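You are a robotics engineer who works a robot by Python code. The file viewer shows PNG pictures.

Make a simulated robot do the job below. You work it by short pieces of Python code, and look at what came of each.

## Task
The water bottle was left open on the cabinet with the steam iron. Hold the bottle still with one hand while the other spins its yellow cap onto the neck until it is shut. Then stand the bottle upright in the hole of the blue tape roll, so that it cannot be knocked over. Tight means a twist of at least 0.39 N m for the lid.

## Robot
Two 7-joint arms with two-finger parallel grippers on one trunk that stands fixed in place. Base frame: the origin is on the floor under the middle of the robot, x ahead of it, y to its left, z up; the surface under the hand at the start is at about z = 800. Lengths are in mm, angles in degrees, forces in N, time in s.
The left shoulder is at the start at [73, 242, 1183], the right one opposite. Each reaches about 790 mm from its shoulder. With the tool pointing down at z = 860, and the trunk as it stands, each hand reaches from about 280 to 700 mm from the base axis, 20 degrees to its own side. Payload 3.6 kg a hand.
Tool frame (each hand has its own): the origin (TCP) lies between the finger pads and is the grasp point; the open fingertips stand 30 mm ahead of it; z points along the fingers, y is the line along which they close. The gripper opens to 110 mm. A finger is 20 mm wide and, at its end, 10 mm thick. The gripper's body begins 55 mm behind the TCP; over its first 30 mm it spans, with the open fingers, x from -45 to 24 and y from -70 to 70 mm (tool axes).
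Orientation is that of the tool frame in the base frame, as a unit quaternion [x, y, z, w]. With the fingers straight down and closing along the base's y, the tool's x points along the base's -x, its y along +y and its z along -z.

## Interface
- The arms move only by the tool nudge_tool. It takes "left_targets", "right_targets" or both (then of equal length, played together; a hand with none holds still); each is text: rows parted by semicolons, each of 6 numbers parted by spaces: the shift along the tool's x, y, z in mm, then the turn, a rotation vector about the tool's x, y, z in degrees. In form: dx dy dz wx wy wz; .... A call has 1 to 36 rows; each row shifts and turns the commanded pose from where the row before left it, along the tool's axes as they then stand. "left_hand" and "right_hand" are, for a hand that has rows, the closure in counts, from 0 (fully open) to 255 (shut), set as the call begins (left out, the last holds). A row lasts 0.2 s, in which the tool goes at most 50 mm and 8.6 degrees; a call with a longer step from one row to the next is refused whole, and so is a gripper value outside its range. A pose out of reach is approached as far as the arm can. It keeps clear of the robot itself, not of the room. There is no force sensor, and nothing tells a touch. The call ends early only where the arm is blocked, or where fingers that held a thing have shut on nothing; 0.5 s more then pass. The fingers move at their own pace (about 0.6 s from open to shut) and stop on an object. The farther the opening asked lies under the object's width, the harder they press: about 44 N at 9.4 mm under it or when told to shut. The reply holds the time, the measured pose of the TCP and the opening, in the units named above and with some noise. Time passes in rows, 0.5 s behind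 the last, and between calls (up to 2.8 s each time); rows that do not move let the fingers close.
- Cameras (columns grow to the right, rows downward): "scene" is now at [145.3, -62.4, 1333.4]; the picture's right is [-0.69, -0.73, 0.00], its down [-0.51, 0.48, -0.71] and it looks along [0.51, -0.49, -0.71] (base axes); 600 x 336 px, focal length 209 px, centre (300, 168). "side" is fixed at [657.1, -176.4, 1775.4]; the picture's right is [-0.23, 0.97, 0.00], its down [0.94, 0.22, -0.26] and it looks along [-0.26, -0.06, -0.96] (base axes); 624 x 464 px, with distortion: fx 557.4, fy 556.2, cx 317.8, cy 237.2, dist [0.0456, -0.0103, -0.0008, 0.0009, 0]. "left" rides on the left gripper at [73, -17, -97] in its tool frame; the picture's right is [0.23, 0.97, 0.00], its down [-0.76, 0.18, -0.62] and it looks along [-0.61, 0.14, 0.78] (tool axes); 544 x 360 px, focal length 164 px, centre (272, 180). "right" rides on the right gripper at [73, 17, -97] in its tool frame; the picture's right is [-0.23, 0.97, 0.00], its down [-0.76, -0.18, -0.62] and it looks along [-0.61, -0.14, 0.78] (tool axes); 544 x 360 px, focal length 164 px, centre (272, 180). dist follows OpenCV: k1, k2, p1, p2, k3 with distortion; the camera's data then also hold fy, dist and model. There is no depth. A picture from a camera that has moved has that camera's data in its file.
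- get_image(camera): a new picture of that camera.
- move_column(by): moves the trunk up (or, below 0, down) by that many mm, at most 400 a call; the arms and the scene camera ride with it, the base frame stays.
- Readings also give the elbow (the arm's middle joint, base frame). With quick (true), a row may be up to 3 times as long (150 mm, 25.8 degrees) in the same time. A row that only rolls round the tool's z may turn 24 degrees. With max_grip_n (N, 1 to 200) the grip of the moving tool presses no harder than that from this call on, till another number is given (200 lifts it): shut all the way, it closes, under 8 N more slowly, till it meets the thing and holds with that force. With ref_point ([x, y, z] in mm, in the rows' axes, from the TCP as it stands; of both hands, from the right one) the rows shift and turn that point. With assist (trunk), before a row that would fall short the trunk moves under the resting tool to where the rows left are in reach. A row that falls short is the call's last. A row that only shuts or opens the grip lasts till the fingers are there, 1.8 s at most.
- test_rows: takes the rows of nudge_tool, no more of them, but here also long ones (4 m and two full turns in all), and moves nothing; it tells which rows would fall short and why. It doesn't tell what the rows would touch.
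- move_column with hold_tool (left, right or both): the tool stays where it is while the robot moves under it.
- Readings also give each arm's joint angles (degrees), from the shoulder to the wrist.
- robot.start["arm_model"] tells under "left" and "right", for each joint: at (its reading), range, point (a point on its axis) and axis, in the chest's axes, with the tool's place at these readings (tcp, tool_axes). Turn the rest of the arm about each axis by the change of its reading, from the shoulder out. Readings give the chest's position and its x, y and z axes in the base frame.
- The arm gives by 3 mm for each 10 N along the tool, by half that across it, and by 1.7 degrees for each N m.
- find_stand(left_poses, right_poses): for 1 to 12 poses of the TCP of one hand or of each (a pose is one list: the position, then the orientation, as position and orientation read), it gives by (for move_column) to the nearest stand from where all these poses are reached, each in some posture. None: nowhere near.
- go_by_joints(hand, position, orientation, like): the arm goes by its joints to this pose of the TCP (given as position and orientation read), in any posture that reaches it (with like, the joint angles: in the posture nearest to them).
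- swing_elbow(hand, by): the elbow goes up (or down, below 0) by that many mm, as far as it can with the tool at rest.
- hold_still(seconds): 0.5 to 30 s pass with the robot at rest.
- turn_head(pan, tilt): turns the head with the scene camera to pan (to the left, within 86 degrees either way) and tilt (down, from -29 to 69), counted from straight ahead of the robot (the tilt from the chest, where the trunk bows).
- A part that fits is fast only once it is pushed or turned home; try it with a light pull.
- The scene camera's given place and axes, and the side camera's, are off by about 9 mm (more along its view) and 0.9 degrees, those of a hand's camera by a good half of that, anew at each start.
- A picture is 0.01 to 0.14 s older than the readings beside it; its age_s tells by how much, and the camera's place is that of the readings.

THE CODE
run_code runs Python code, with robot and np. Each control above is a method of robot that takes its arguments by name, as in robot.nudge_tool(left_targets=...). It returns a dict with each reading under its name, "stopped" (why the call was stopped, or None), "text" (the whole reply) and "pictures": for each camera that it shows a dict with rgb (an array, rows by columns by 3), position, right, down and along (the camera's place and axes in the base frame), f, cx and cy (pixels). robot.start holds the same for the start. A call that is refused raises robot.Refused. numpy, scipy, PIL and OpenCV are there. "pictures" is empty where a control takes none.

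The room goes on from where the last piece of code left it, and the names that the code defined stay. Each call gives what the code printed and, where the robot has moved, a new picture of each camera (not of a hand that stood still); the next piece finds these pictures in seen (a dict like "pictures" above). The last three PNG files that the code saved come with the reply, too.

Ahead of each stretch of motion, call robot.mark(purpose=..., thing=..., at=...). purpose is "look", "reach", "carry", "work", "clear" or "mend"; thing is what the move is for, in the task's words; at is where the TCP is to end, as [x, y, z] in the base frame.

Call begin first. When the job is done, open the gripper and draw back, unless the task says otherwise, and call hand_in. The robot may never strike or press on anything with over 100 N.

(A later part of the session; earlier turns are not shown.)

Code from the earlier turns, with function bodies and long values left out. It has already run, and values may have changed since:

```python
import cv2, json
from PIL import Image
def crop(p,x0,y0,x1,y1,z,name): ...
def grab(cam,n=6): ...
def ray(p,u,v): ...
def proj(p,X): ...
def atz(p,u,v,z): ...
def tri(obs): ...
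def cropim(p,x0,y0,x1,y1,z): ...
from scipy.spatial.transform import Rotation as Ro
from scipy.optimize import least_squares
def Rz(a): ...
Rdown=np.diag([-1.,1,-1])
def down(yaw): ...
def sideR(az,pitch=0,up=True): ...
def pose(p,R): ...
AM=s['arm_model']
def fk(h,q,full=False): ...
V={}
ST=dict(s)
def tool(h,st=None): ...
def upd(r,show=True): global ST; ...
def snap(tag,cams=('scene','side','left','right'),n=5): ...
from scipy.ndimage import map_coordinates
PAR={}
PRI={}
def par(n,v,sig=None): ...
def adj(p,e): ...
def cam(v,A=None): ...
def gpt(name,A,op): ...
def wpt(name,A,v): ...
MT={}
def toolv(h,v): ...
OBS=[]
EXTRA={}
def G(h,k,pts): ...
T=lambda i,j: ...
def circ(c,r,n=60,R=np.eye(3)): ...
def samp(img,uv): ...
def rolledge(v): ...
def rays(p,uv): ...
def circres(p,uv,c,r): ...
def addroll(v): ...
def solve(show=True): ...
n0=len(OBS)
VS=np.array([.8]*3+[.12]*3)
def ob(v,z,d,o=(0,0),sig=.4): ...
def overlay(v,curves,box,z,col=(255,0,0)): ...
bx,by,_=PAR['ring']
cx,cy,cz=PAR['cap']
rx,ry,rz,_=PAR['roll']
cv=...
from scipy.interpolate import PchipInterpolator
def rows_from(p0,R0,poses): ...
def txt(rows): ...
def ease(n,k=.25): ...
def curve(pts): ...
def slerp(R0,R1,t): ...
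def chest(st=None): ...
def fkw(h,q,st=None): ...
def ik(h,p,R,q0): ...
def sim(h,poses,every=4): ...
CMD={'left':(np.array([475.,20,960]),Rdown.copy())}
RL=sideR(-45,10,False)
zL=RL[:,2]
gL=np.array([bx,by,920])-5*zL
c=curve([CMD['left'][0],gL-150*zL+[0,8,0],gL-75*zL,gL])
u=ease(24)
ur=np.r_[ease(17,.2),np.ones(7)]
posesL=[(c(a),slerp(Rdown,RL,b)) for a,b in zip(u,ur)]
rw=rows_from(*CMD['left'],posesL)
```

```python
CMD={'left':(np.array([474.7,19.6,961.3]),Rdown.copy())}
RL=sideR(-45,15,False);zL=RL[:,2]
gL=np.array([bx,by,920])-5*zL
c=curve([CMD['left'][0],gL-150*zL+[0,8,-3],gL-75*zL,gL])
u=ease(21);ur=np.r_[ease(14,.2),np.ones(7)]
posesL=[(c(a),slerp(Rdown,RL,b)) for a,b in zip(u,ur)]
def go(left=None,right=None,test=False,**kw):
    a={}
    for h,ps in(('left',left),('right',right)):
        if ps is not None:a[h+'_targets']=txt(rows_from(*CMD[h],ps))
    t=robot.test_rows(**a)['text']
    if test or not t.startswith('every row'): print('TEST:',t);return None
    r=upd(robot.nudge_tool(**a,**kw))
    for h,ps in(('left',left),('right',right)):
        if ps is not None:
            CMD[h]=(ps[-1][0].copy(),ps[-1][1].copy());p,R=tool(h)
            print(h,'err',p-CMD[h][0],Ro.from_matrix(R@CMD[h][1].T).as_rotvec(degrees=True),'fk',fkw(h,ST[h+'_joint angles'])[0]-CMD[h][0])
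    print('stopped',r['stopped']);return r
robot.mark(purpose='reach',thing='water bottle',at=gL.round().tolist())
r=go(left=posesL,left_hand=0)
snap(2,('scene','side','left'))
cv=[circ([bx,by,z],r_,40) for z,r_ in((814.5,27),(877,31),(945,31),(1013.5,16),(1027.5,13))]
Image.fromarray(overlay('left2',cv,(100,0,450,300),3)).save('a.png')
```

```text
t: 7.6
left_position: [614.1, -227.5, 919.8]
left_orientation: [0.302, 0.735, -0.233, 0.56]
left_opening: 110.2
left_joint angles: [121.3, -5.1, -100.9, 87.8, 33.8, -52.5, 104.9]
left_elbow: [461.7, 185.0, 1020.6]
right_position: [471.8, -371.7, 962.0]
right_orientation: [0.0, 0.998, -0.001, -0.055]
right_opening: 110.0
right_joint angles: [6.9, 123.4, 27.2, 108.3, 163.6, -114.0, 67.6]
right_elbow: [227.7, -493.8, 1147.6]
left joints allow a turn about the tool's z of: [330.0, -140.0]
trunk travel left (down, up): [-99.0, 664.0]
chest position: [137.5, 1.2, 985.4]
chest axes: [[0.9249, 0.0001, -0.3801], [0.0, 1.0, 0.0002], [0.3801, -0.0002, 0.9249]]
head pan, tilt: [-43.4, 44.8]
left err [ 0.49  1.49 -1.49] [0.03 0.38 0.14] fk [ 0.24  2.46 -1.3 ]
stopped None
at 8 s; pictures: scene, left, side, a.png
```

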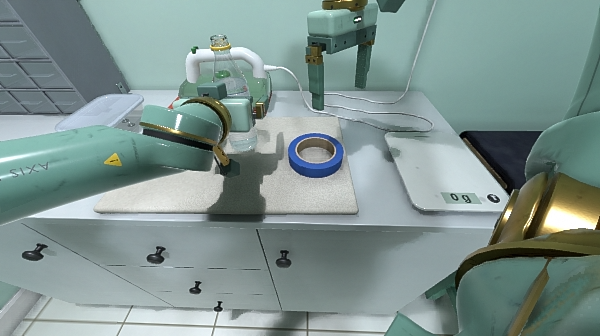

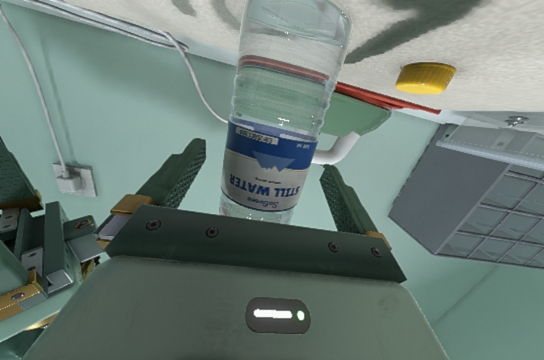

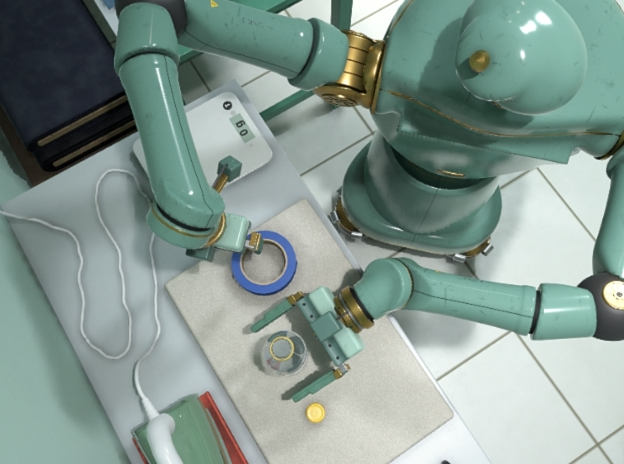

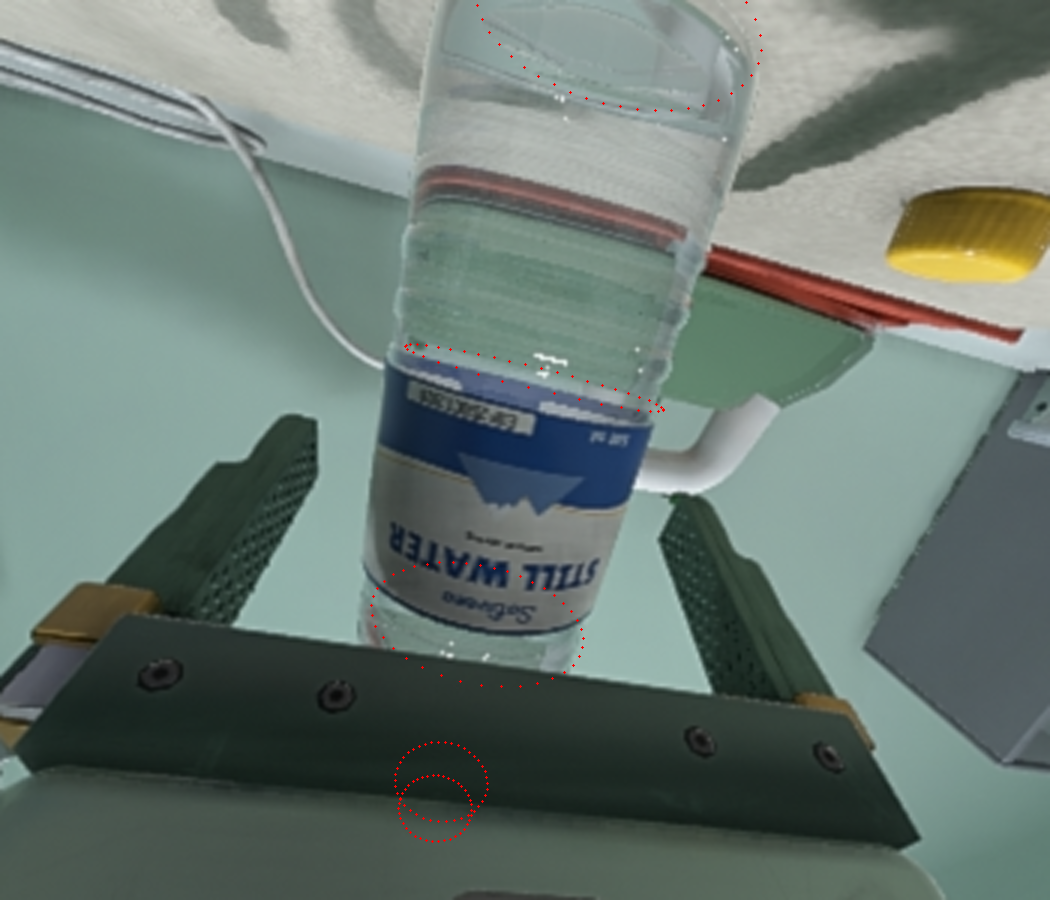

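```python
def camtool(h):
    t,B=MT[h];p=dict(V[h+'1']);p.update(position=t,right=B[:,0],down=B[:,1],along=B[:,2]);return adj(p,PAR['m_'+h])
ct=camtool('left');print(ct['position'],camtool('right')['position'])
uv=np.array([(385,368),(364,560),(653,425),(585,615)])/3+[100,0];d=rays(ct,uv);ax=tool('left')[1].T@[0,0,1]
n=np.cross(d,ax);n/=np.linalg.norm(n,axis=1)[:,None]
for rr in(30.5,31,31.5):
    o=least_squares(lambda x:np.abs(n@(np.r_[0,x]-ct['position']))-rr,[0,5]);print(rr,o.x,o.fun)
crop(V['left2'],385,50,470,105,12,'a.png')
print(toolv('left','left2')[0])
B2=np.array([570.,-117])
pl=np.r_[B2,920]-5*zL
c=curve([gL,gL+[-2,4,9],(gL+pl)/2+[0,0,13],pl+[2,-4,9],pl])
ps=[(c(a),RL) for a in ease(14,.35)]
go(left=ps,test=True);sim('left',ps)
CMD['right']=(np.array([470.5,-372.7,963]),tool('right')[1])
c=curve([CMD['right'][0],[600,-285,945],[694,-169,900],[694,-169,847]])
pr=[(c(a),slerp(CMD['right'][1],down(80),min(1,a*1.2))) for a in ease(20)]
go(right=pr,test=True);q=sim('right',pr)
c=curve([[694,-169,847],[690,-169,980],[640,-146,1085],[570,-117,1085],[570,-117,1048]])
pr2=pr+[(c(a),down(80+170*a)) for a in ease(12)]+[(c(1),down(250-a)) for a in(80,160,240,320)]
go(right=pr2,test=True);q=sim('right',pr2,2)
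```

```text
[ 81.01 -15.65 -99.58] [ 65.23  16.18 -89.56]
30.5 [-3.8   1.06] [ 0.18 -0.19  0.55 -0.56]
31 [-3.6   3.07] [ 0.18 -0.19  0.56 -0.57]
31.5 [-3.4   5.09] [ 0.18 -0.19  0.57 -0.58]
[ 613.11 -227.77  919.92]
TEST: every row is in reach
3 [ 606. -211.  933.] [ 123.   -2. -100.   93.   35.  -55.  105.] 0.0 elbow [ 462.  204. 1031.]
7 [ 585. -158.  934.] [ 124.    8. -100.  107.   35.  -60.  108.] 0.0 elbow [ 463.  256. 1035.]
11 [ 568. -117.  930.] [ 123.   15. -100.  117.   34.  -63.  110.] 0.0 elbow [ 459.  296. 1033.]
13 [ 567. -114.  921.] [ 122.   16. -101.  118.   32.  -63.  111.] 0.0 elbow [ 460.  299. 1026.]
TEST: right hand would fall short: row 12, 13, 14, 15 (row 12: joint 2 at its end (1 is at the shoulder); short by 11.0 mm and 2.0 degrees; another posture of the arm reaches the last pose; with assist the robot looks for a place from which the rows are in reach)
3 [ 515. -348.  960.] [  -5.  129.   36.  101.  162. -111.   54.] 0.0 elbow [ 272. -473. 1152.]
7 [ 587. -297.  948.] [ -22.  139.   49.   88.  159. -108.   31.] 0.0 elbow [ 342. -429. 1144.]
11 [ 655. -222.  931.] [ -52.  147.   90.   73.  147. -128.   27.] 5.6 elbow [ 422. -386. 1055.]
15 [ 694. -169.  898.] [ -56.  147.   90.   77.  132. -108.   -1.] 39.2 elbow [ 427. -386. 1035.]
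19 [ 694. -169.  847.] [ -61.  147.   90.   78.  126. -104.   -2.] 35.1 elbow [ 431. -386. 1008.]
TEST: right hand would fall short: row 12, 13, 14, 15, 16, 17, 18, 19, 20, 21, 22, 23, 24, 25, 26, 27, 28, 29, 30, 31, 32, 33, 34, 35, 36 (row 12: joint 2 at its end (1 is at the shoulder); short by 11.0 mm and 2.0 degrees; another posture of the arm reaches the last pose; with assist the robot looks for a place from which the rows are in reach)
1 [ 485. -365.  962.] [   3.  125.   30.  106.  163. -113.   63.] 0.0 elbow [ 243. -488. 1150.]
3 [ 515. -348.  960.] [  -5.  129.   36.  101.  162. -111.   54.] 0.0 elbow [ 272. -473. 1152.]
5 [ 552. -324.  955.] [ -14.  134.   43.   94.  160. -109.   42.] 0.0 elbow [ 309. -452. 1151.]
7 [ 587. -297.  948.] [ -22.  139.   49.   88.  159. -108.   31.] 0.0 elbow [ 342. -429. 1144.]
9 [ 619. -265.  941.] [ -28.  145.   54.   80.  157. -108.   20.] 0.0 elbow [ 374. -401. 1135.]
11 [ 655. -222.  931.] [ -52.  147.   90.   73.  147. -128.   27.] 5.6 elbow [ 422. -386. 1055.]
13 [ 684. -184.  917.] [ -54.  147.   90.   76.  137. -114.   10.] 31.7 elbow [ 425. -386. 1046.]
15 [ 694. -169.  898.] [ -56.  147.   90.   77.  132. -108.   -1.] 39.2 elbow [ 427. -386. 1035.]
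17 [ 694. -169.  866.] [ -59.  147.   90.   78.  128. -105.   -2.] 36.3 elbow [ 430. -386. 1018.]
19 [ 694. -169.  847.] [ -61.  147.   90.   78.  126. -104.   -2.] 35.1 elbow [ 431. -386. 1008.]
21 [ 694. -169.  884.] [ -57.  147.   90.   78.  130. -107.  -18.] 37.7 elbow [ 428. -386. 1028.]
23 [ 691. -169.  957.] [ -50.  147.   90.   76.  138. -112.  -50.] 45.8 elbow [ 419. -386. 1064.]
25 [ 677. -164. 1035.] [ -41.  147.   90.   75.  146. -117.  -81.] 57.1 elbow [ 404. -386. 1101.]
27 [ 637. -145. 1085.] [ -35.  147.   90.   78.  155. -122. -108.] 59.3 elbow [ 388. -386. 1129.]
29 [ 570. -117. 1085.] [ -31.  147.   90.   87.  163. -124. -131.] 45.2 elbow [ 378. -386. 1144.]
31 [ 570. -117. 1048.] [ -35.  147.   90.   90.  160. -122. -147.] 36.0 elbow [ 389. -386. 1129.]
33 [ 570. -117. 1048.] [ -35.  147.   90.   90.  160. -122.   13.] 36.0 elbow [ 388. -386. 1129.]
35 [ 570. -117. 1048.] [ -34.  147.   89.   90.  160. -121.  172.] 36.1 elbow [ 387. -386. 1131.]
at 8 s; pictures: scene, side, a.png
```

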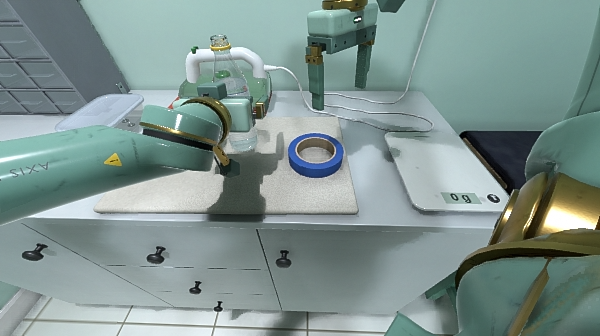

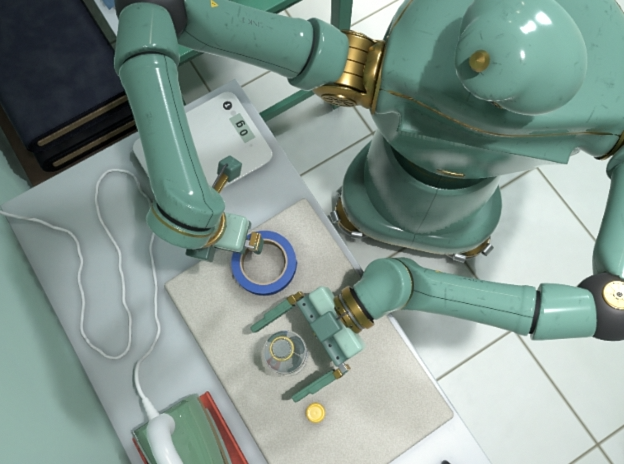

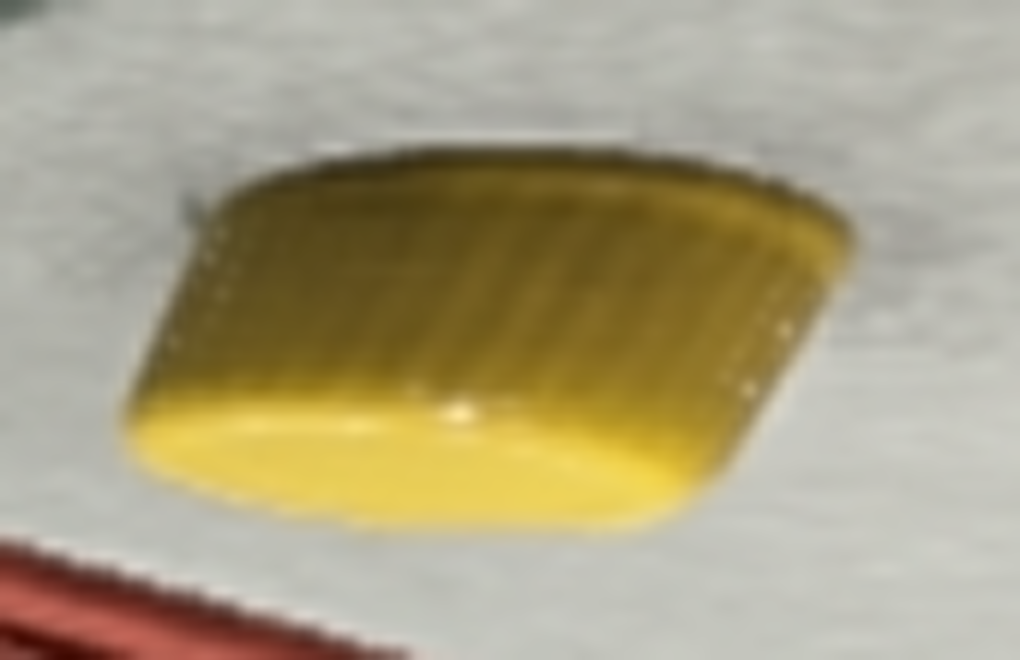

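```python
rng=np.random.default_rng(0);rg=np.array(AM['right']['range'])
def family(h,p,R,n=60):
    S=[]
    for i in range(n):
        q0=rng.uniform(rg[:,0],rg[:,1]);q0[1]=rng.uniform(-20,80);q,e=ik(h,p,R,q0);q,e=ik(h,p,R,q)
        if e<.3 and not any(np.abs(q-x).max()<12 for x in S):S.append(q)
    S.sort(key=lambda q:(q[5]>0,q[2]));return S
for nm,p in(('cap',[694,-169,847]),('neck',[570,-117,1075]),('neck0',[617,-232,1075]),('roll',[471,-313,1085]),('here',[471,-373,963])):
    print(nm)
    for q in family('right',np.array(p,float),down(0)):print('  ',q.round(),fkw('right',q)[2][3].round())
```

```text
cap
   [ 141.   11. -142.   61.  164.  -85.   52.] [ 437. -282. 1108.]
   [ 113.   21.  -78.   61.  129. -125.   84.] [ 457. -327.  987.]
   [ 105.   18.  -61.   61.  124. -140.   92.] [ 459. -315.  952.]
   [  97.   12.  -42.   61.  125. -164.  106.] [ 459. -289.  918.]
   [ 110.   21.  -73.   61. -147.  130.  172.] [ 457. -324.  975.]
   [ 105.   18.  -61.   61. -164.  140.  163.] [ 459. -315.  953.]
   [ 97.  13. -43.  61. 160. 162. 140.] [ 459. -291.  920.]
neck
   [ 139.   20.  -76.   72. -145.  164.  166.] [ 423. -320. 1121.]
neck0
   [ 165.  -23.  135.   62.  -97. -122.   19.] [ 351. -137. 1200.]
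   [ 169.  -18.  147.   62. -110. -116.   21.] [ 342. -157. 1216.]
   [ 169.   16. -147.   62.  -69.  116.  161.] [ 343. -313. 1218.]
   [ 161.   24. -125.   62.  -93.  127.  164.] [ 363. -347. 1187.]
   [ 143.   29.  -88.   62. -143.  160.  148.] [ 401. -366. 1126.]
   [165. -23. 135.  62.  -1. 122. 114.] [ 351. -137. 1200.]
roll
   [ 162.   56.  -99.   98. -164. -162.  120.] [ 288. -482. 1128.]
   [ -18.  124.   81.   98. -164. -162.  120.] [ 288. -482. 1128.]
   [ 168.   55. -107.   98. -118.  152.  162.] [ 276. -480. 1141.]
   [ 161.   56.  -97.   98. -131.  164.  154.] [ 290. -482. 1125.]
   [ 19. 147.  20.  98. -68. 111. 165.] [ 197. -402. 1243.]
   [ 14. 138.  33.  98. -81. 121. 168.] [ 216. -437. 1215.]
   [ -19.  124.   83.   98. -131.  164.  154.] [ 290. -482. 1125.]
here
   [ 155.   73. -106.  112.  164. -138.   94.] [ 249. -530. 1053.]
   [ 19. 139.   5. 112. 162. -88.  44.] [ 197. -443. 1213.]
   [  -7.  110.   52.  112.  160. -127.   84.] [ 235. -525. 1082.]
   [ 169.   71. -123.  112. -113.  130.  172.] [ 238. -526. 1075.]
   [ 130.   73.  -76.  112. -139.  156.  157.] [ 267. -530. 1020.]
   [ -11.  109.   57.  112. -113.  130.  172.] [ 238. -526. 1075.]
   [ -22.  108.   70.  112. -120.  137.  169.] [ 247. -529. 1058.]
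   [ -34.  107.   84.  112. -127.  144.  165.] [ 255. -530. 1042.]
at 8 s; pictures: none, as the robot has not moved
```

```python
def axes0(h):
    m=AM[h];R=np.eye(3);out=[]
    for i in range(7):
        a=np.array(m['axis'][i]);a=a/np.linalg.norm(a);out.append(R@a);R=R@Ro.from_rotvec(-a*np.radians(m['at'][i])).as_matrix()
    return np.array(out)
AX={h:axes0(h) for h in('left','right')};print(AX)
def rot(a,d): return Ro.from_rotvec(a*np.radians(d)).as_matrix()
def ang(a,u,v):
    u=u-a*(a@u);v=v-a*(a@v);return np.degrees(np.arctan2(a@np.cross(u,v),u@v))
def two(a,b,u,v):
    # rot(a,x) rot(b,y) u = v
    ab=a@b;al=(a@v-ab*(b@u))/(1-ab*ab);be=(b@u-ab*(a@v))/(1-ab*ab);n=np.cross(a,b);g=(1-al*al-be*be-2*al*be*ab)/(n@n)
    if g<0:return []
    out=[]
    for sg in(1,-1):
        w=al*a+be*b+sg*np.sqrt(g)*n;out.append((ang(a,w,v),ang(b,u,w)))
    return out
def three(a,b,c_,R):
    out=[]
    for x,y in two(a,b,c_,R@c_):
        M=(rot(a,x)@rot(b,y)).T@R;e=np.array([1.,0,0]);out.append((x,y,ang(c_,e,M@e)))
    return out
Z={h:fk(h,[0]*7,True) for h in AX}
Q4=np.arange(12,145,1.);D4={h:np.array([np.linalg.norm(fk(h,[0,0,0,a,0,0,0],True)[2][5]-Z[h][2][1]) for a in Q4]) for h in AX}
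def chest_at(lv):
    t=-lv/200;a=np.radians(8.56+13.74*t);return np.array([53+83.5*t,0,1185.3+lv]),Ro.from_euler('y',a).as_matrix()
def fam(h,p,R,lv=-200,step=4):
    c,C=chest_at(lv);R=C.T@R;w=C.T@(p-c)-190*R[:,2]-Z[h][2][1];d=np.linalg.norm(w);A=AX[h]
    if d>D4[h].max()-1:return []
    q4=np.interp(-d,-D4[h],Q4);w0=fk(h,[0,0,0,q4,0,0,0],True)[2][5]-Z[h][2][1]
    R0=Ro.align_vectors([w],[w0])[0].as_matrix();out=[]
    for ph in range(0,360,step):
        Rs=rot(w/d,ph)@R0
        for a in three(A[0],A[1],A[2],Rs):
            if np.any(a<rg[:3,0]) or np.any(a>rg[:3,1]):continue
            for b in three(A[4],A[5],A[6],(Rs@rot(A[3],q4)).T@R@Z[h][1].T):
                q=np.r_[a,q4,b];m=np.minimum(q-rg[:,0],rg[:,1]-q)[:6].min()
                if m>0:out.append((m,q))
    return out
def best(F,cond):
    F=[f for f in F if cond(f[1])]
    if not F:return '-'
    m,q=max(F,key=lambda f:f[0]);return '%d(n%d)%s'%(m,len(F),q.round().astype(int).tolist())
for lv in(-200,-150,-100,0):
    print('level',lv)
    for p in([694,-169,847],[570,-117,1070],[570,-117,1045],[620,-60,1070],[600,-90,1070],[617,-232,1070],[520,-200,1070],[471,-313,1085]):
        F=fam('right',np.array(p,float),down(0),lv)
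        print(' ',p,'N-',best(F,lambda q:q[1]<90 and q[5]<0),'N+',best(F,lambda q:q[1]<90 and q[5]>0),'F-',best(F,lambda q:q[1]>90 and q[5]<0))
```

```text
{'left': array([[ 0.  , -1.  ,  0.  ],
       [ 1.  , -0.  ,  0.  ],
       [-0.  ,  0.  ,  1.  ],
       [-0.  , -1.  ,  0.  ],
       [-0.  ,  0.  ,  1.  ],
       [-0.  , -0.87,  0.5 ],
       [-0.  ,  0.  ,  1.  ]]), 'right': array([[ 0.  , -1.  ,  0.  ],
       [-1.  , -0.  , -0.  ],
       [ 0.  , -0.  , -1.  ],
       [-0.  , -1.  ,  0.  ],
       [ 0.  , -0.  , -1.  ],
       [ 0.  , -0.87, -0.5 ],
       [ 0.  , -0.  , -1.  ]])}
level -200
  [694, -169, 847] N- 36(n25)[112, 21, -76, 61, 128, -127, 85] N+ 44(n22)[122, 21, -97, 61, -117, 112, -177] F- -
  [570, -117, 1070] N- - N+ 22(n14)[147, 21, -92, 73, -115, 141, -178] F- -
  [570, -117, 1045] N- - N+ 25(n16)[143, 23, -89, 78, -117, 139, -174] F- -
  [620, -60, 1070] N- 3(n2)[163, -6, -144, 47, -158, -119, 70] N+ 22(n19)[147, 4, -100, 47, -113, 139, 172] F- -
  [600, -90, 1070] N- 0(n2)[168, 1, -143, 60, -163, -112, 67] N+ 23(n19)[147, 13, -95, 60, -116, 140, 177] F- -
  [617, -232, 1070] N- 2(n3)[167, -21, 142, 63, -105, -118, 19] N+ 19(n18)[151, 28, -104, 63, -116, 141, 161] F- -
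  [520, -200, 1070] N- - N+ 17(n9)[153, 38, -94, 91, -112, 142, -178] F- -
  [471, -313, 1085] N- - N+ 5(n2)[164, 55, -102, 98, -123, 157, 160] F- -
level -150
  [694, -169, 847] N- 40(n46)[108, 18, -85, 52, 124, -113, 72] N+ 40(n42)[111, 18, -93, 52, -121, 108, 180] F- -
  [570, -117, 1070] N- 0(n4)[137, 22, -91, 76, 163, -133, 106] N+ 30(n20)[137, 22, -91, 76, -115, 133, -172] F- -
  [570, -117, 1045] N- 5(n10)[135, 24, -92, 80, 159, -129, 104] N+ 34(n21)[135, 24, -92, 80, -113, 129, -168] F- -
  [620, -60, 1070] N- 5(n8)[129, 5, -78, 50, 159, -149, 110] N+ 28(n21)[136, 5, -93, 50, -119, 135, 177] F- -
  [600, -90, 1070] N- 2(n7)[132, 14, -83, 63, 161, -143, 110] N+ 32(n20)[138, 14, -95, 63, -114, 132, -177] F- -
  [617, -232, 1070] N- 2(n9)[137, 30, -96, 66, 162, -138, 90] N+ 29(n19)[140, 30, -100, 66, -118, 134, 167] F- -
  [520, -200, 1070] N- - N+ 27(n13)[140, 40, -90, 94, -115, 137, -173] F- -
  [471, -313, 1085] N- - N+ 18(n6)[152, 58, -99, 102, -119, 146, 170] F- -
level -100
  [694, -169, 847] N- 33(n59)[101, 11, -90, 38, 121, -104, 60] N+ 33(n54)[101, 11, -90, 38, -125, 104, 174] F- -
  [570, -117, 1070] N- 10(n15)[124, 22, -86, 77, 153, -133, 106] N+ 39(n21)[129, 22, -94, 77, -113, 124, -168] F- -
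  [570, -117, 1045] N- 14(n16)[122, 24, -86, 80, 149, -129, 104] N+ 42(n21)[127, 24, -95, 80, -112, 120, -164] F- -
  [620, -60, 1070] N- 17(n15)[118, 5, -74, 51, 147, -144, 105] N+ 28(n22)[125, 6, -90, 51, -124, 131, 179] F- -
  [600, -90, 1070] N- 13(n15)[120, 14, -78, 64, 151, -141, 107] N+ 37(n22)[128, 14, -94, 64, -115, 126, -174] F- -
  [617, -232, 1070] N- 12(n16)[123, 31, -86, 66, 151, -137, 90] N+ 37(n21)[130, 30, -100, 66, -116, 126, 171] F- -
  [520, -200, 1070] N- 8(n13)[138, 40, -102, 96, 156, -119, 96] N+ 35(n18)[134, 40, -97, 96, -110, 124, -167] F- 7(n11)[-50, 140, 88, 96, 157, -128, 103]
  [471, -313, 1085] N- 3(n6)[164, 53, -130, 105, 160, -114, 78] N+ 26(n10)[139, 60, -96, 105, -119, 137, 176] F- 3(n10)[-16, 127, 50, 105, 160, -114, 78]
level 0
  [694, -169, 847] N- - N+ - F- -
  [570, -117, 1070] N- 30(n22)[98, 19, -73, 72, 133, -133, 101] N+ 43(n21)[110, 21, -94, 72, -118, 114, -166] F- -
  [570, -117, 1045] N- 34(n24)[95, 20, -74, 73, 129, -130, 99] N+ 44(n21)[107, 21, -94, 73, -118, 111, -164] F- -
  [620, -60, 1070] N- 24(n29)[107, 2, -91, 41, 136, -118, 80] N+ 24(n29)[107, 2, -91, 41, -124, 118, 180] F- -
  [600, -90, 1070] N- 33(n24)[100, 11, -75, 57, 130, -130, 93] N+ 34(n23)[107, 12, -91, 57, -123, 117, -173] F- -
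  [617, -232, 1070] N- 33(n28)[101, 27, -78, 59, 131, -128, 78] N+ 46(n26)[112, 27, -100, 59, -115, 113, 175] F- -
  [520, -200, 1070] N- 26(n21)[107, 39, -88, 93, 138, -119, 95] N+ 48(n20)[114, 39, -99, 93, -114, 111, -163] F- 4(n6)[-59, 143, 71, 93, 140, -103, 84]
  [471, -313, 1085] N- 22(n17)[129, 58, -112, 104, 141, -109, 78] N+ 39(n17)[123, 59, -105, 104, -114, 114, -173] F- 21(n13)[-42, 125, 54, 104, 142, -101, 72]
at 8 s; pictures: none, as the robot has not moved
```

```python
q0=np.array(ST['right_joint angles'])
HP=np.array([[x,y,z] for x in(-45,24) for y in(-70,70) for z in(-55,-100)]+[[0,-65,30],[0,65,30],[100,17,-105],[70,17,-80]])
def sweep(q0,q1,show=False):
    p0=fkw('right',q0)[0];p1=fkw('right',q1)[0];dev=0;zm=1e9;tz=1e9;wall=1e9;bd=1e9
    for t in np.linspace(0,1,21):
        p,R,pts=fkw('right',q0+(q1-q0)*t);a=np.clip((p-p0)@(p1-p0)/((p1-p0)@(p1-p0)),0,1);dev=max(dev,np.linalg.norm(p-p0-a*(p1-p0)))
        H=p+HP@R.T;zm=min(zm,H[:,2].min());tz=min(tz,p[2]);wall=min(wall,(([464,-810]-H[:,:2])@[.724,-.69]).min());bd=min(bd,np.linalg.norm(H[:,:2]-B2,axis=1).min())
        if show and round(t*20)%2==0:print('   ',round(t,2),p.round(),R[:,2],'wrist',pts[5].round(),'elbow',pts[3].round(),'low',H[:,2].min().round())
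    return np.array([dev,tz,zm,wall,bd]).round()
for p in([520,-340,980],[580,-300,980],[640,-260,980],[694,-200,960]):
  for yaw in(-90,-180,-270):
    F=fam('right',np.array(p,float),down(yaw),-200,12)
    for nm,cond in(('N+',lambda q:q[1]<90 and q[5]>0),('N-',lambda q:q[1]<90 and q[5]<0)):
        G_=[(sweep(q0,q),q) for m,q in F if cond(q) and m>3 and abs(q[6])<170]
        if G_:
            a,q=min(G_,key=lambda g:g[0][0]);print(p,yaw,nm,a,q.round())
            if yaw==-180 and p[0]==580:sweep(q0,q,True)
```

```text
[520, -340, 980] -90 N+ [244. 963. 933.  23. 122.] [ 152.   61. -106.  102. -116.  133.  -98.]
[520, -340, 980] -180 N+ [244. 963. 912.  19.  85.] [ 152.   61. -106.  102. -116.  133.   -8.]
[520, -340, 980] -270 N+ [244. 963. 933.  23. 108.] [ 152.   61. -106.  102. -116.  133.   82.]
[580, -300, 980] -90 N+ [251. 962. 933. -11.  33.] [ 160.   44. -127.   89.  -94.  112.  -92.]
[580, -300, 980] -90 N- [ 99. 873. 831. 161.  84.] [ 160.   44. -127.   89.  159. -112.  161.]
[580, -300, 980] -180 N+ [251. 962. 902. -16.  31.] [ 160.   44. -127.   89.  -94.  112.   -2.]
    0.0 [ 470. -371.  963.] [-0.11 -0.   -0.99] wrist [ 491. -370. 1151.] elbow [ 229. -493. 1148.] low 933.0
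    0.1 [ 521. -449.  967.] [ 0.31 -0.01 -0.95] wrist [ 463. -447. 1147.] elbow [ 184. -519. 1118.] low 934.0
    0.2 [ 568. -521.  979.] [ 0.66 -0.1  -0.75] wrist [ 443. -503. 1121.] elbow [ 159. -538. 1075.] low 950.0
    0.3 [ 610. -560. 1001.] [ 0.89 -0.14 -0.43] wrist [ 441. -532. 1083.] elbow [ 158. -550. 1029.] low 958.0
    0.4 [ 650. -544. 1032.] [ 0.99 -0.05 -0.08] wrist [ 461. -534. 1048.] elbow [ 178. -553.  990.] low 940.0
    0.5 [ 676. -469. 1065.] [0.96 0.22 0.2 ] wrist [ 495. -510. 1027.] elbow [ 214. -548.  968.] low 947.0
    0.6 [ 675. -355. 1082.] [0.75 0.6  0.29] wrist [ 533. -468. 1027.] elbow [ 258. -536.  966.] low 974.0
    0.7 [ 645. -245. 1061.] [0.43 0.9  0.08] wrist [ 565. -416. 1045.] elbow [ 300. -518.  988.] low 979.0
    0.8 [ 609. -190. 1008.] [ 0.13  0.92 -0.37] wrist [ 584. -365. 1078.] elbow [ 330. -495. 1030.] low 936.0
    0.9 [ 589. -216.  964.] [ 0.    0.57 -0.82] wrist [ 589. -324. 1120.] elbow [ 341. -469. 1085.] low 902.0
    1.0 [ 581. -299.  980.] [-0.  0. -1.] wrist [ 581. -299. 1170.] elbow [ 329. -440. 1146.] low 950.0
[580, -300, 980] -180 N- [ 99. 873. 840. 154.  99.] [ 160.   44. -127.   89.  159. -112. -109.]
    0.0 [ 470. -371.  963.] [-0.11 -0.   -0.99] wrist [ 491. -370. 1151.] elbow [ 229. -493. 1148.] low 933.0
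    0.1 [ 454. -422.  959.] [-0.04  0.13 -0.99] wrist [ 463. -447. 1147.] elbow [ 184. -519. 1118.] low 921.0
    0.2 [ 445. -449.  939.] [ 0.01  0.28 -0.96] wrist [ 443. -503. 1121.] elbow [ 159. -538. 1075.] low 893.0
    0.3 [ 449. -452.  911.] [ 0.04  0.42 -0.91] wrist [ 441. -532. 1083.] elbow [ 158. -550. 1029.] low 863.0
    0.4 [ 467. -433.  887.] [ 0.03  0.53 -0.85] wrist [ 461. -534. 1048.] elbow [ 178. -553.  990.] low 843.0
    0.5 [ 493. -397.  874.] [-0.01  0.6  -0.8 ] wrist [ 495. -510. 1027.] elbow [ 214. -548.  968.] low 840.0
    0.6 [ 519. -355.  875.] [-0.07  0.6  -0.8 ] wrist [ 533. -468. 1027.] elbow [ 258. -536.  966.] low 849.0
    0.7 [ 541. -315.  886.] [-0.12  0.53 -0.84] wrist [ 565. -416. 1045.] elbow [ 300. -518.  988.] low 848.0
    0.8 [ 559. -289.  906.] [-0.13  0.4  -0.91] wrist [ 584. -365. 1078.] elbow [ 330. -495. 1030.] low 862.0
    0.9 [ 572. -282.  935.] [-0.09  0.22 -0.97] wrist [ 589. -324. 1120.] elbow [ 341. -469. 1085.] low 894.0
    1.0 [ 581. -299.  980.] [-0.  0. -1.] wrist [ 581. -299. 1170.] elbow [ 329. -440. 1146.] low 950.0
[580, -300, 980] -270 N+ [250. 962. 931.  -7.  48.] [ 160.   44. -127.   89.  -94.  112.   88.]
[580, -300, 980] -270 N- [ 99. 873. 817. 146. 139.] [ 160.   44. -127.   89.  159. -112.  -19.]
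[640, -260, 980] -90 N+ [267. 931. 874. -41.  27.] [ 159.   25. -141.   71.  -74.  102.  -98.]
[640, -260, 980] -90 N- [125. 851. 813. 128.  94.] [ 147.   34. -115.   71.  158. -118.  163.]
[640, -260, 980] -180 N+ [267. 931. 861. -41.  45.] [ 159.   25. -141.   71.  -74.  102.   -8.]
[640, -260, 980] -180 N- [125. 851. 818. 125.  76.] [ 147.   34. -115.   71.  158. -118. -107.]
[640, -260, 980] -270 N+ [267. 931. 879. -28.  30.] [ 159.   25. -141.   71.  -74.  102.   82.]
[640, -260, 980] -270 N- [125. 851. 792. 117.  97.] [ 147.   34. -115.   71.  158. -118.  -17.]
[694, -200, 960] -90 N+ [311. 871. 808. -69.  68.] [ 148.   12. -140.   50.  -71.  105. -102.]
[694, -200, 960] -90 N- [168. 804. 772. 105.  80.] [ 140.   18. -116.   50.  160. -117.  157.]
[694, -200, 960] -180 N+ [311. 871. 791. -69.  81.] [ 148.   12. -140.   50.  -71.  105.  -12.]
[694, -200, 960] -180 N- [168. 804. 770. 106.  81.] [ 140.   18. -116.   50.  160. -117. -113.]
[694, -200, 960] -270 N+ [311. 871. 817. -50.  61.] [ 148.   12. -140.   50.  -71.  105.   78.]
[694, -200, 960] -270 N- [168. 804. 741.  98.  66.] [ 140.   18. -116.   50.  160. -117.  -23.]
at 8 s; pictures: none, as the robot has not moved
```

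```python
gL2=gL-3.3*RL[:,1]
robot.mark(purpose='reach',thing='water bottle',at=gL2.round().tolist())
r=go(left=[(gL2,RL)]*5,left_hand=255,max_grip_n=30)
snap(3,('scene','side','left'))
cv=[circ([bx,by,z],r_,40) for z,r_ in((1013.5,16),(1027.5,13))]
Image.fromarray(np.hstack([overlay('side2',cv,(255,325,315,385),8),overlay('side3',cv,(255,325,315,385),8),overlay('scene3',cv,(190,20,250,80),8)])).save('a.png')
```

```text
t: 9.1
left_position: [613.2, -229.3, 918.0]
left_orientation: [0.303, 0.733, -0.233, 0.562]
left_opening: 68.1
left_joint angles: [120.9, -5.4, -100.7, 87.8, 33.4, -53.1, 105.0]
left_elbow: [460.9, 185.0, 1019.7]
right_position: [471.8, -371.7, 961.9]
right_orientation: [0.0, 0.998, -0.001, -0.055]
right_opening: 110.0
right_joint angles: [6.9, 123.4, 27.2, 108.3, 163.6, -114.0, 67.6]
right_elbow: [227.7, -493.8, 1147.6]
left joints allow a turn about the tool's z of: [330.0, -130.0]
trunk travel left (down, up): [-99.0, 664.0]
chest position: [137.5, 1.1, 985.4]
chest axes: [[0.925, 0.0001, -0.3801], [0.0, 1.0, 0.0003], [0.3801, -0.0003, 0.925]]
head pan, tilt: [-43.4, 44.8]
left err [ 1.92  2.03 -3.29] [-0.03  0.06  0.04] fk [ 0.93  2.84 -2.08]
stopped None
at 9 s; pictures: scene, left, side, a.png
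```

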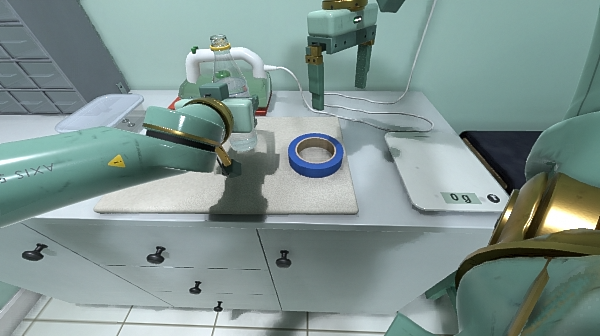

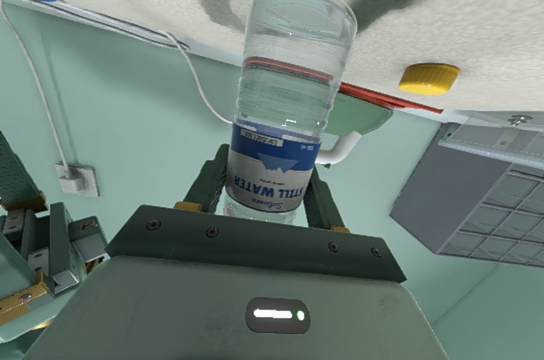

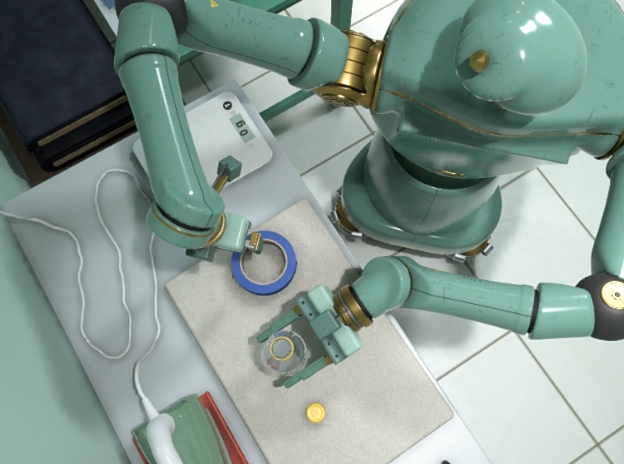

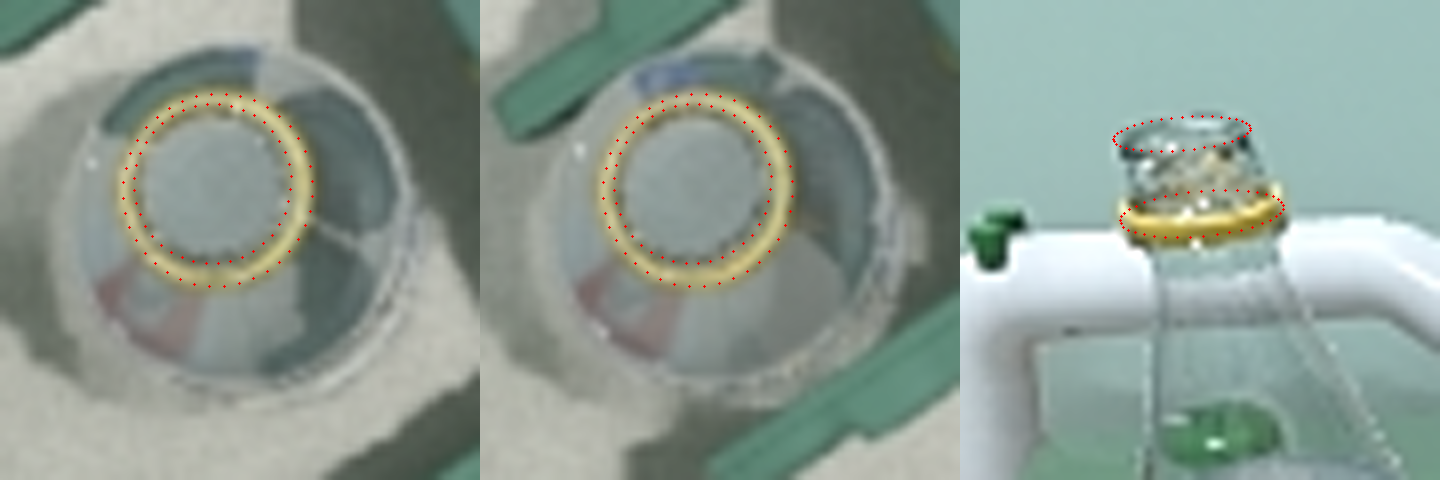

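```python
r=upd(robot.hold_still(seconds=0.5))
print(tool('left')[0]-gL2,fkw('left',ST['left_joint angles'])[0]-gL2,toolv('left','left3')[0]-gL2)
snap(3,('scene','side','left'));print(toolv('left','left3')[0]-gL2)
crop(V['left3'],170,100,370,250,5,'a.png')
```

```text
t: 9.7
left_position: [613.5, -229.4, 918.2]
left_orientation: [0.303, 0.735, -0.232, 0.561]
left_opening: 61.2
left_joint angles: [121.0, -5.4, -100.7, 87.7, 33.7, -52.9, 104.8]
left_elbow: [461.1, 184.3, 1018.1]
right_position: [471.8, -371.7, 961.9]
right_orientation: [0.0, 0.999, -0.001, -0.054]
right_opening: 110.0
right_joint angles: [6.9, 123.4, 27.2, 108.3, 163.6, -114.0, 67.6]
right_elbow: [227.7, -493.8, 1147.6]
trunk travel left (down, up): [-99.0, 664.0]
chest position: [137.5, 1.2, 985.4]
chest axes: [[0.925, 0.0001, -0.3801], [0.0, 1.0, 0.0003], [0.3801, -0.0002, 0.925]]
head pan, tilt: [-43.4, 44.8]
[ 2.22  1.93 -3.09] [ 1.22  2.95 -1.94] [ 0.3   1.38 -2.58]
[ 2.72  1.94 -1.57]
at 10 s; pictures: scene, side, a.png
```

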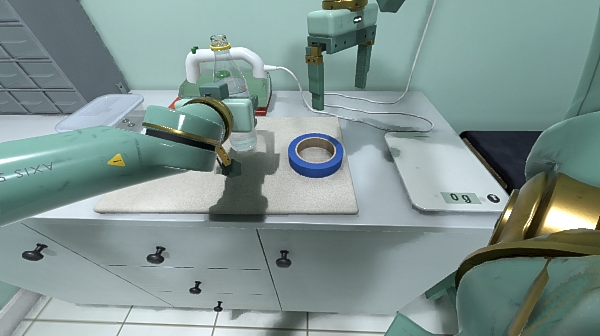

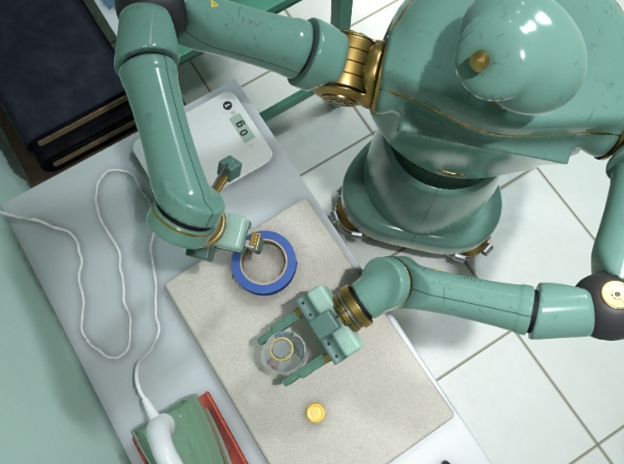

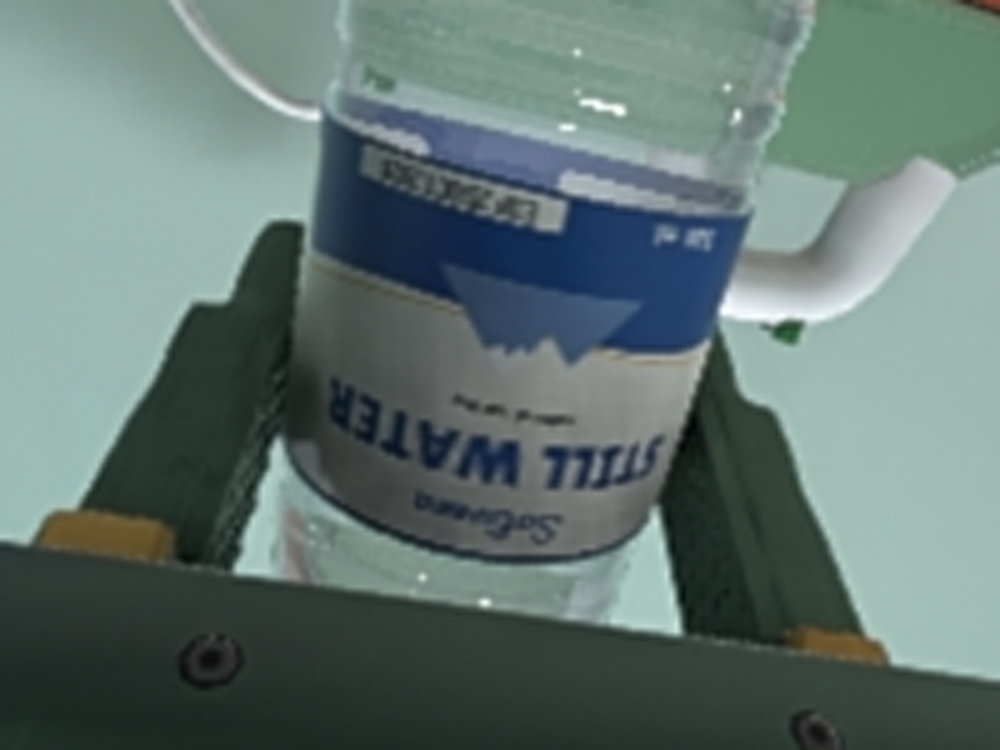

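```python
gL3=gL2+[1.6,2.0,-2.4];CMD['left']=(gL3,RL)
off=gL3-[bx,by,gL3[2]]
B2=np.array([566.,-110]);b0=np.array([bx,by,gL3[2]]);b1=np.r_[B2,gL3[2]]
c=curve([b0,b0+[-1,2,9],(b0+b1)/2+[0,0,14],b1+[1,-2,9],b1+[0,0,-.3]])
u=np.r_[.025,.06,.06+.88*ease(11,.4),.97,.99,1]
ps=[]
for a in u:
    Ry=Rz(-27*np.clip((a-.06)/.88,0,1));ps.append((c(a)+Ry@off,Ry@RL))
sim('left',ps)
robot.mark(purpose='carry',thing='water bottle',at=ps[-1][0].round().tolist())
r=go(left=ps)
snap(4)
cv=[circ([*B2,z],r_,40) for z,r_ in((1013.5,16),(1027.5,13),(814.5,27))]
Image.fromarray(np.hstack([overlay('side4',cv,(330,290,430,390),6),overlay('scene4',cv,(110,20,210,120),6)])).save('a.png')
crop(V['left4'],170,100,370,250,5,'b.png')
```

```text
3 [ 609. -221.  930.] [ 123.   -3. -101.   90.   34.  -49.  103.] 0.0 elbow [ 462.  199. 1028.]
7 [ 585. -159.  933.] [ 124.   12. -102.  104.   27.  -33.   96.] 0.0 elbow [ 461.  283. 1037.]
11 [ 565. -109.  929.] [ 126.   23. -105.  110.   21.  -14.   88.] 0.0 elbow [ 447.  341. 1040.]
15 [ 564. -105.  919.] [ 124.   24. -105.  110.   20.  -13.   87.] 0.0 elbow [ 447.  345. 1031.]
t: 14.1
left_position: [561.3, -105.7, 921.2]
left_orientation: [0.466, 0.643, -0.358, 0.49]
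left_opening: 61.4
left_joint angles: [124.9, 24.4, -105.5, 111.0, 20.5, -13.8, 86.8]
left_elbow: [447.2, 346.0, 1034.8]
right_position: [472.1, -371.6, 961.8]
right_orientation: [0.0, 0.998, -0.001, -0.055]
right_opening: 110.0
right_joint angles: [7.0, 123.4, 27.2, 108.3, 163.7, -114.1, 67.7]
right_elbow: [228.0, -496.8, 1148.9]
left joints allow a turn about the tool's z of: [360.0, -150.0]
trunk travel left (down, up): [-99.0, 664.0]
chest position: [138.0, 1.2, 984.9]
chest axes: [[0.9246, 0.0001, -0.381], [0.0, 1.0, 0.0002], [0.381, -0.0002, 0.9246]]
head pan, tilt: [-43.4, 44.8]
left err [-2.4  -0.33  2.61] [ 0.15  0.27 -0.03] fk [-3.42  0.99  2.03]
stopped None
at 14 s; pictures: scene, left, side, a.png, b.png
```

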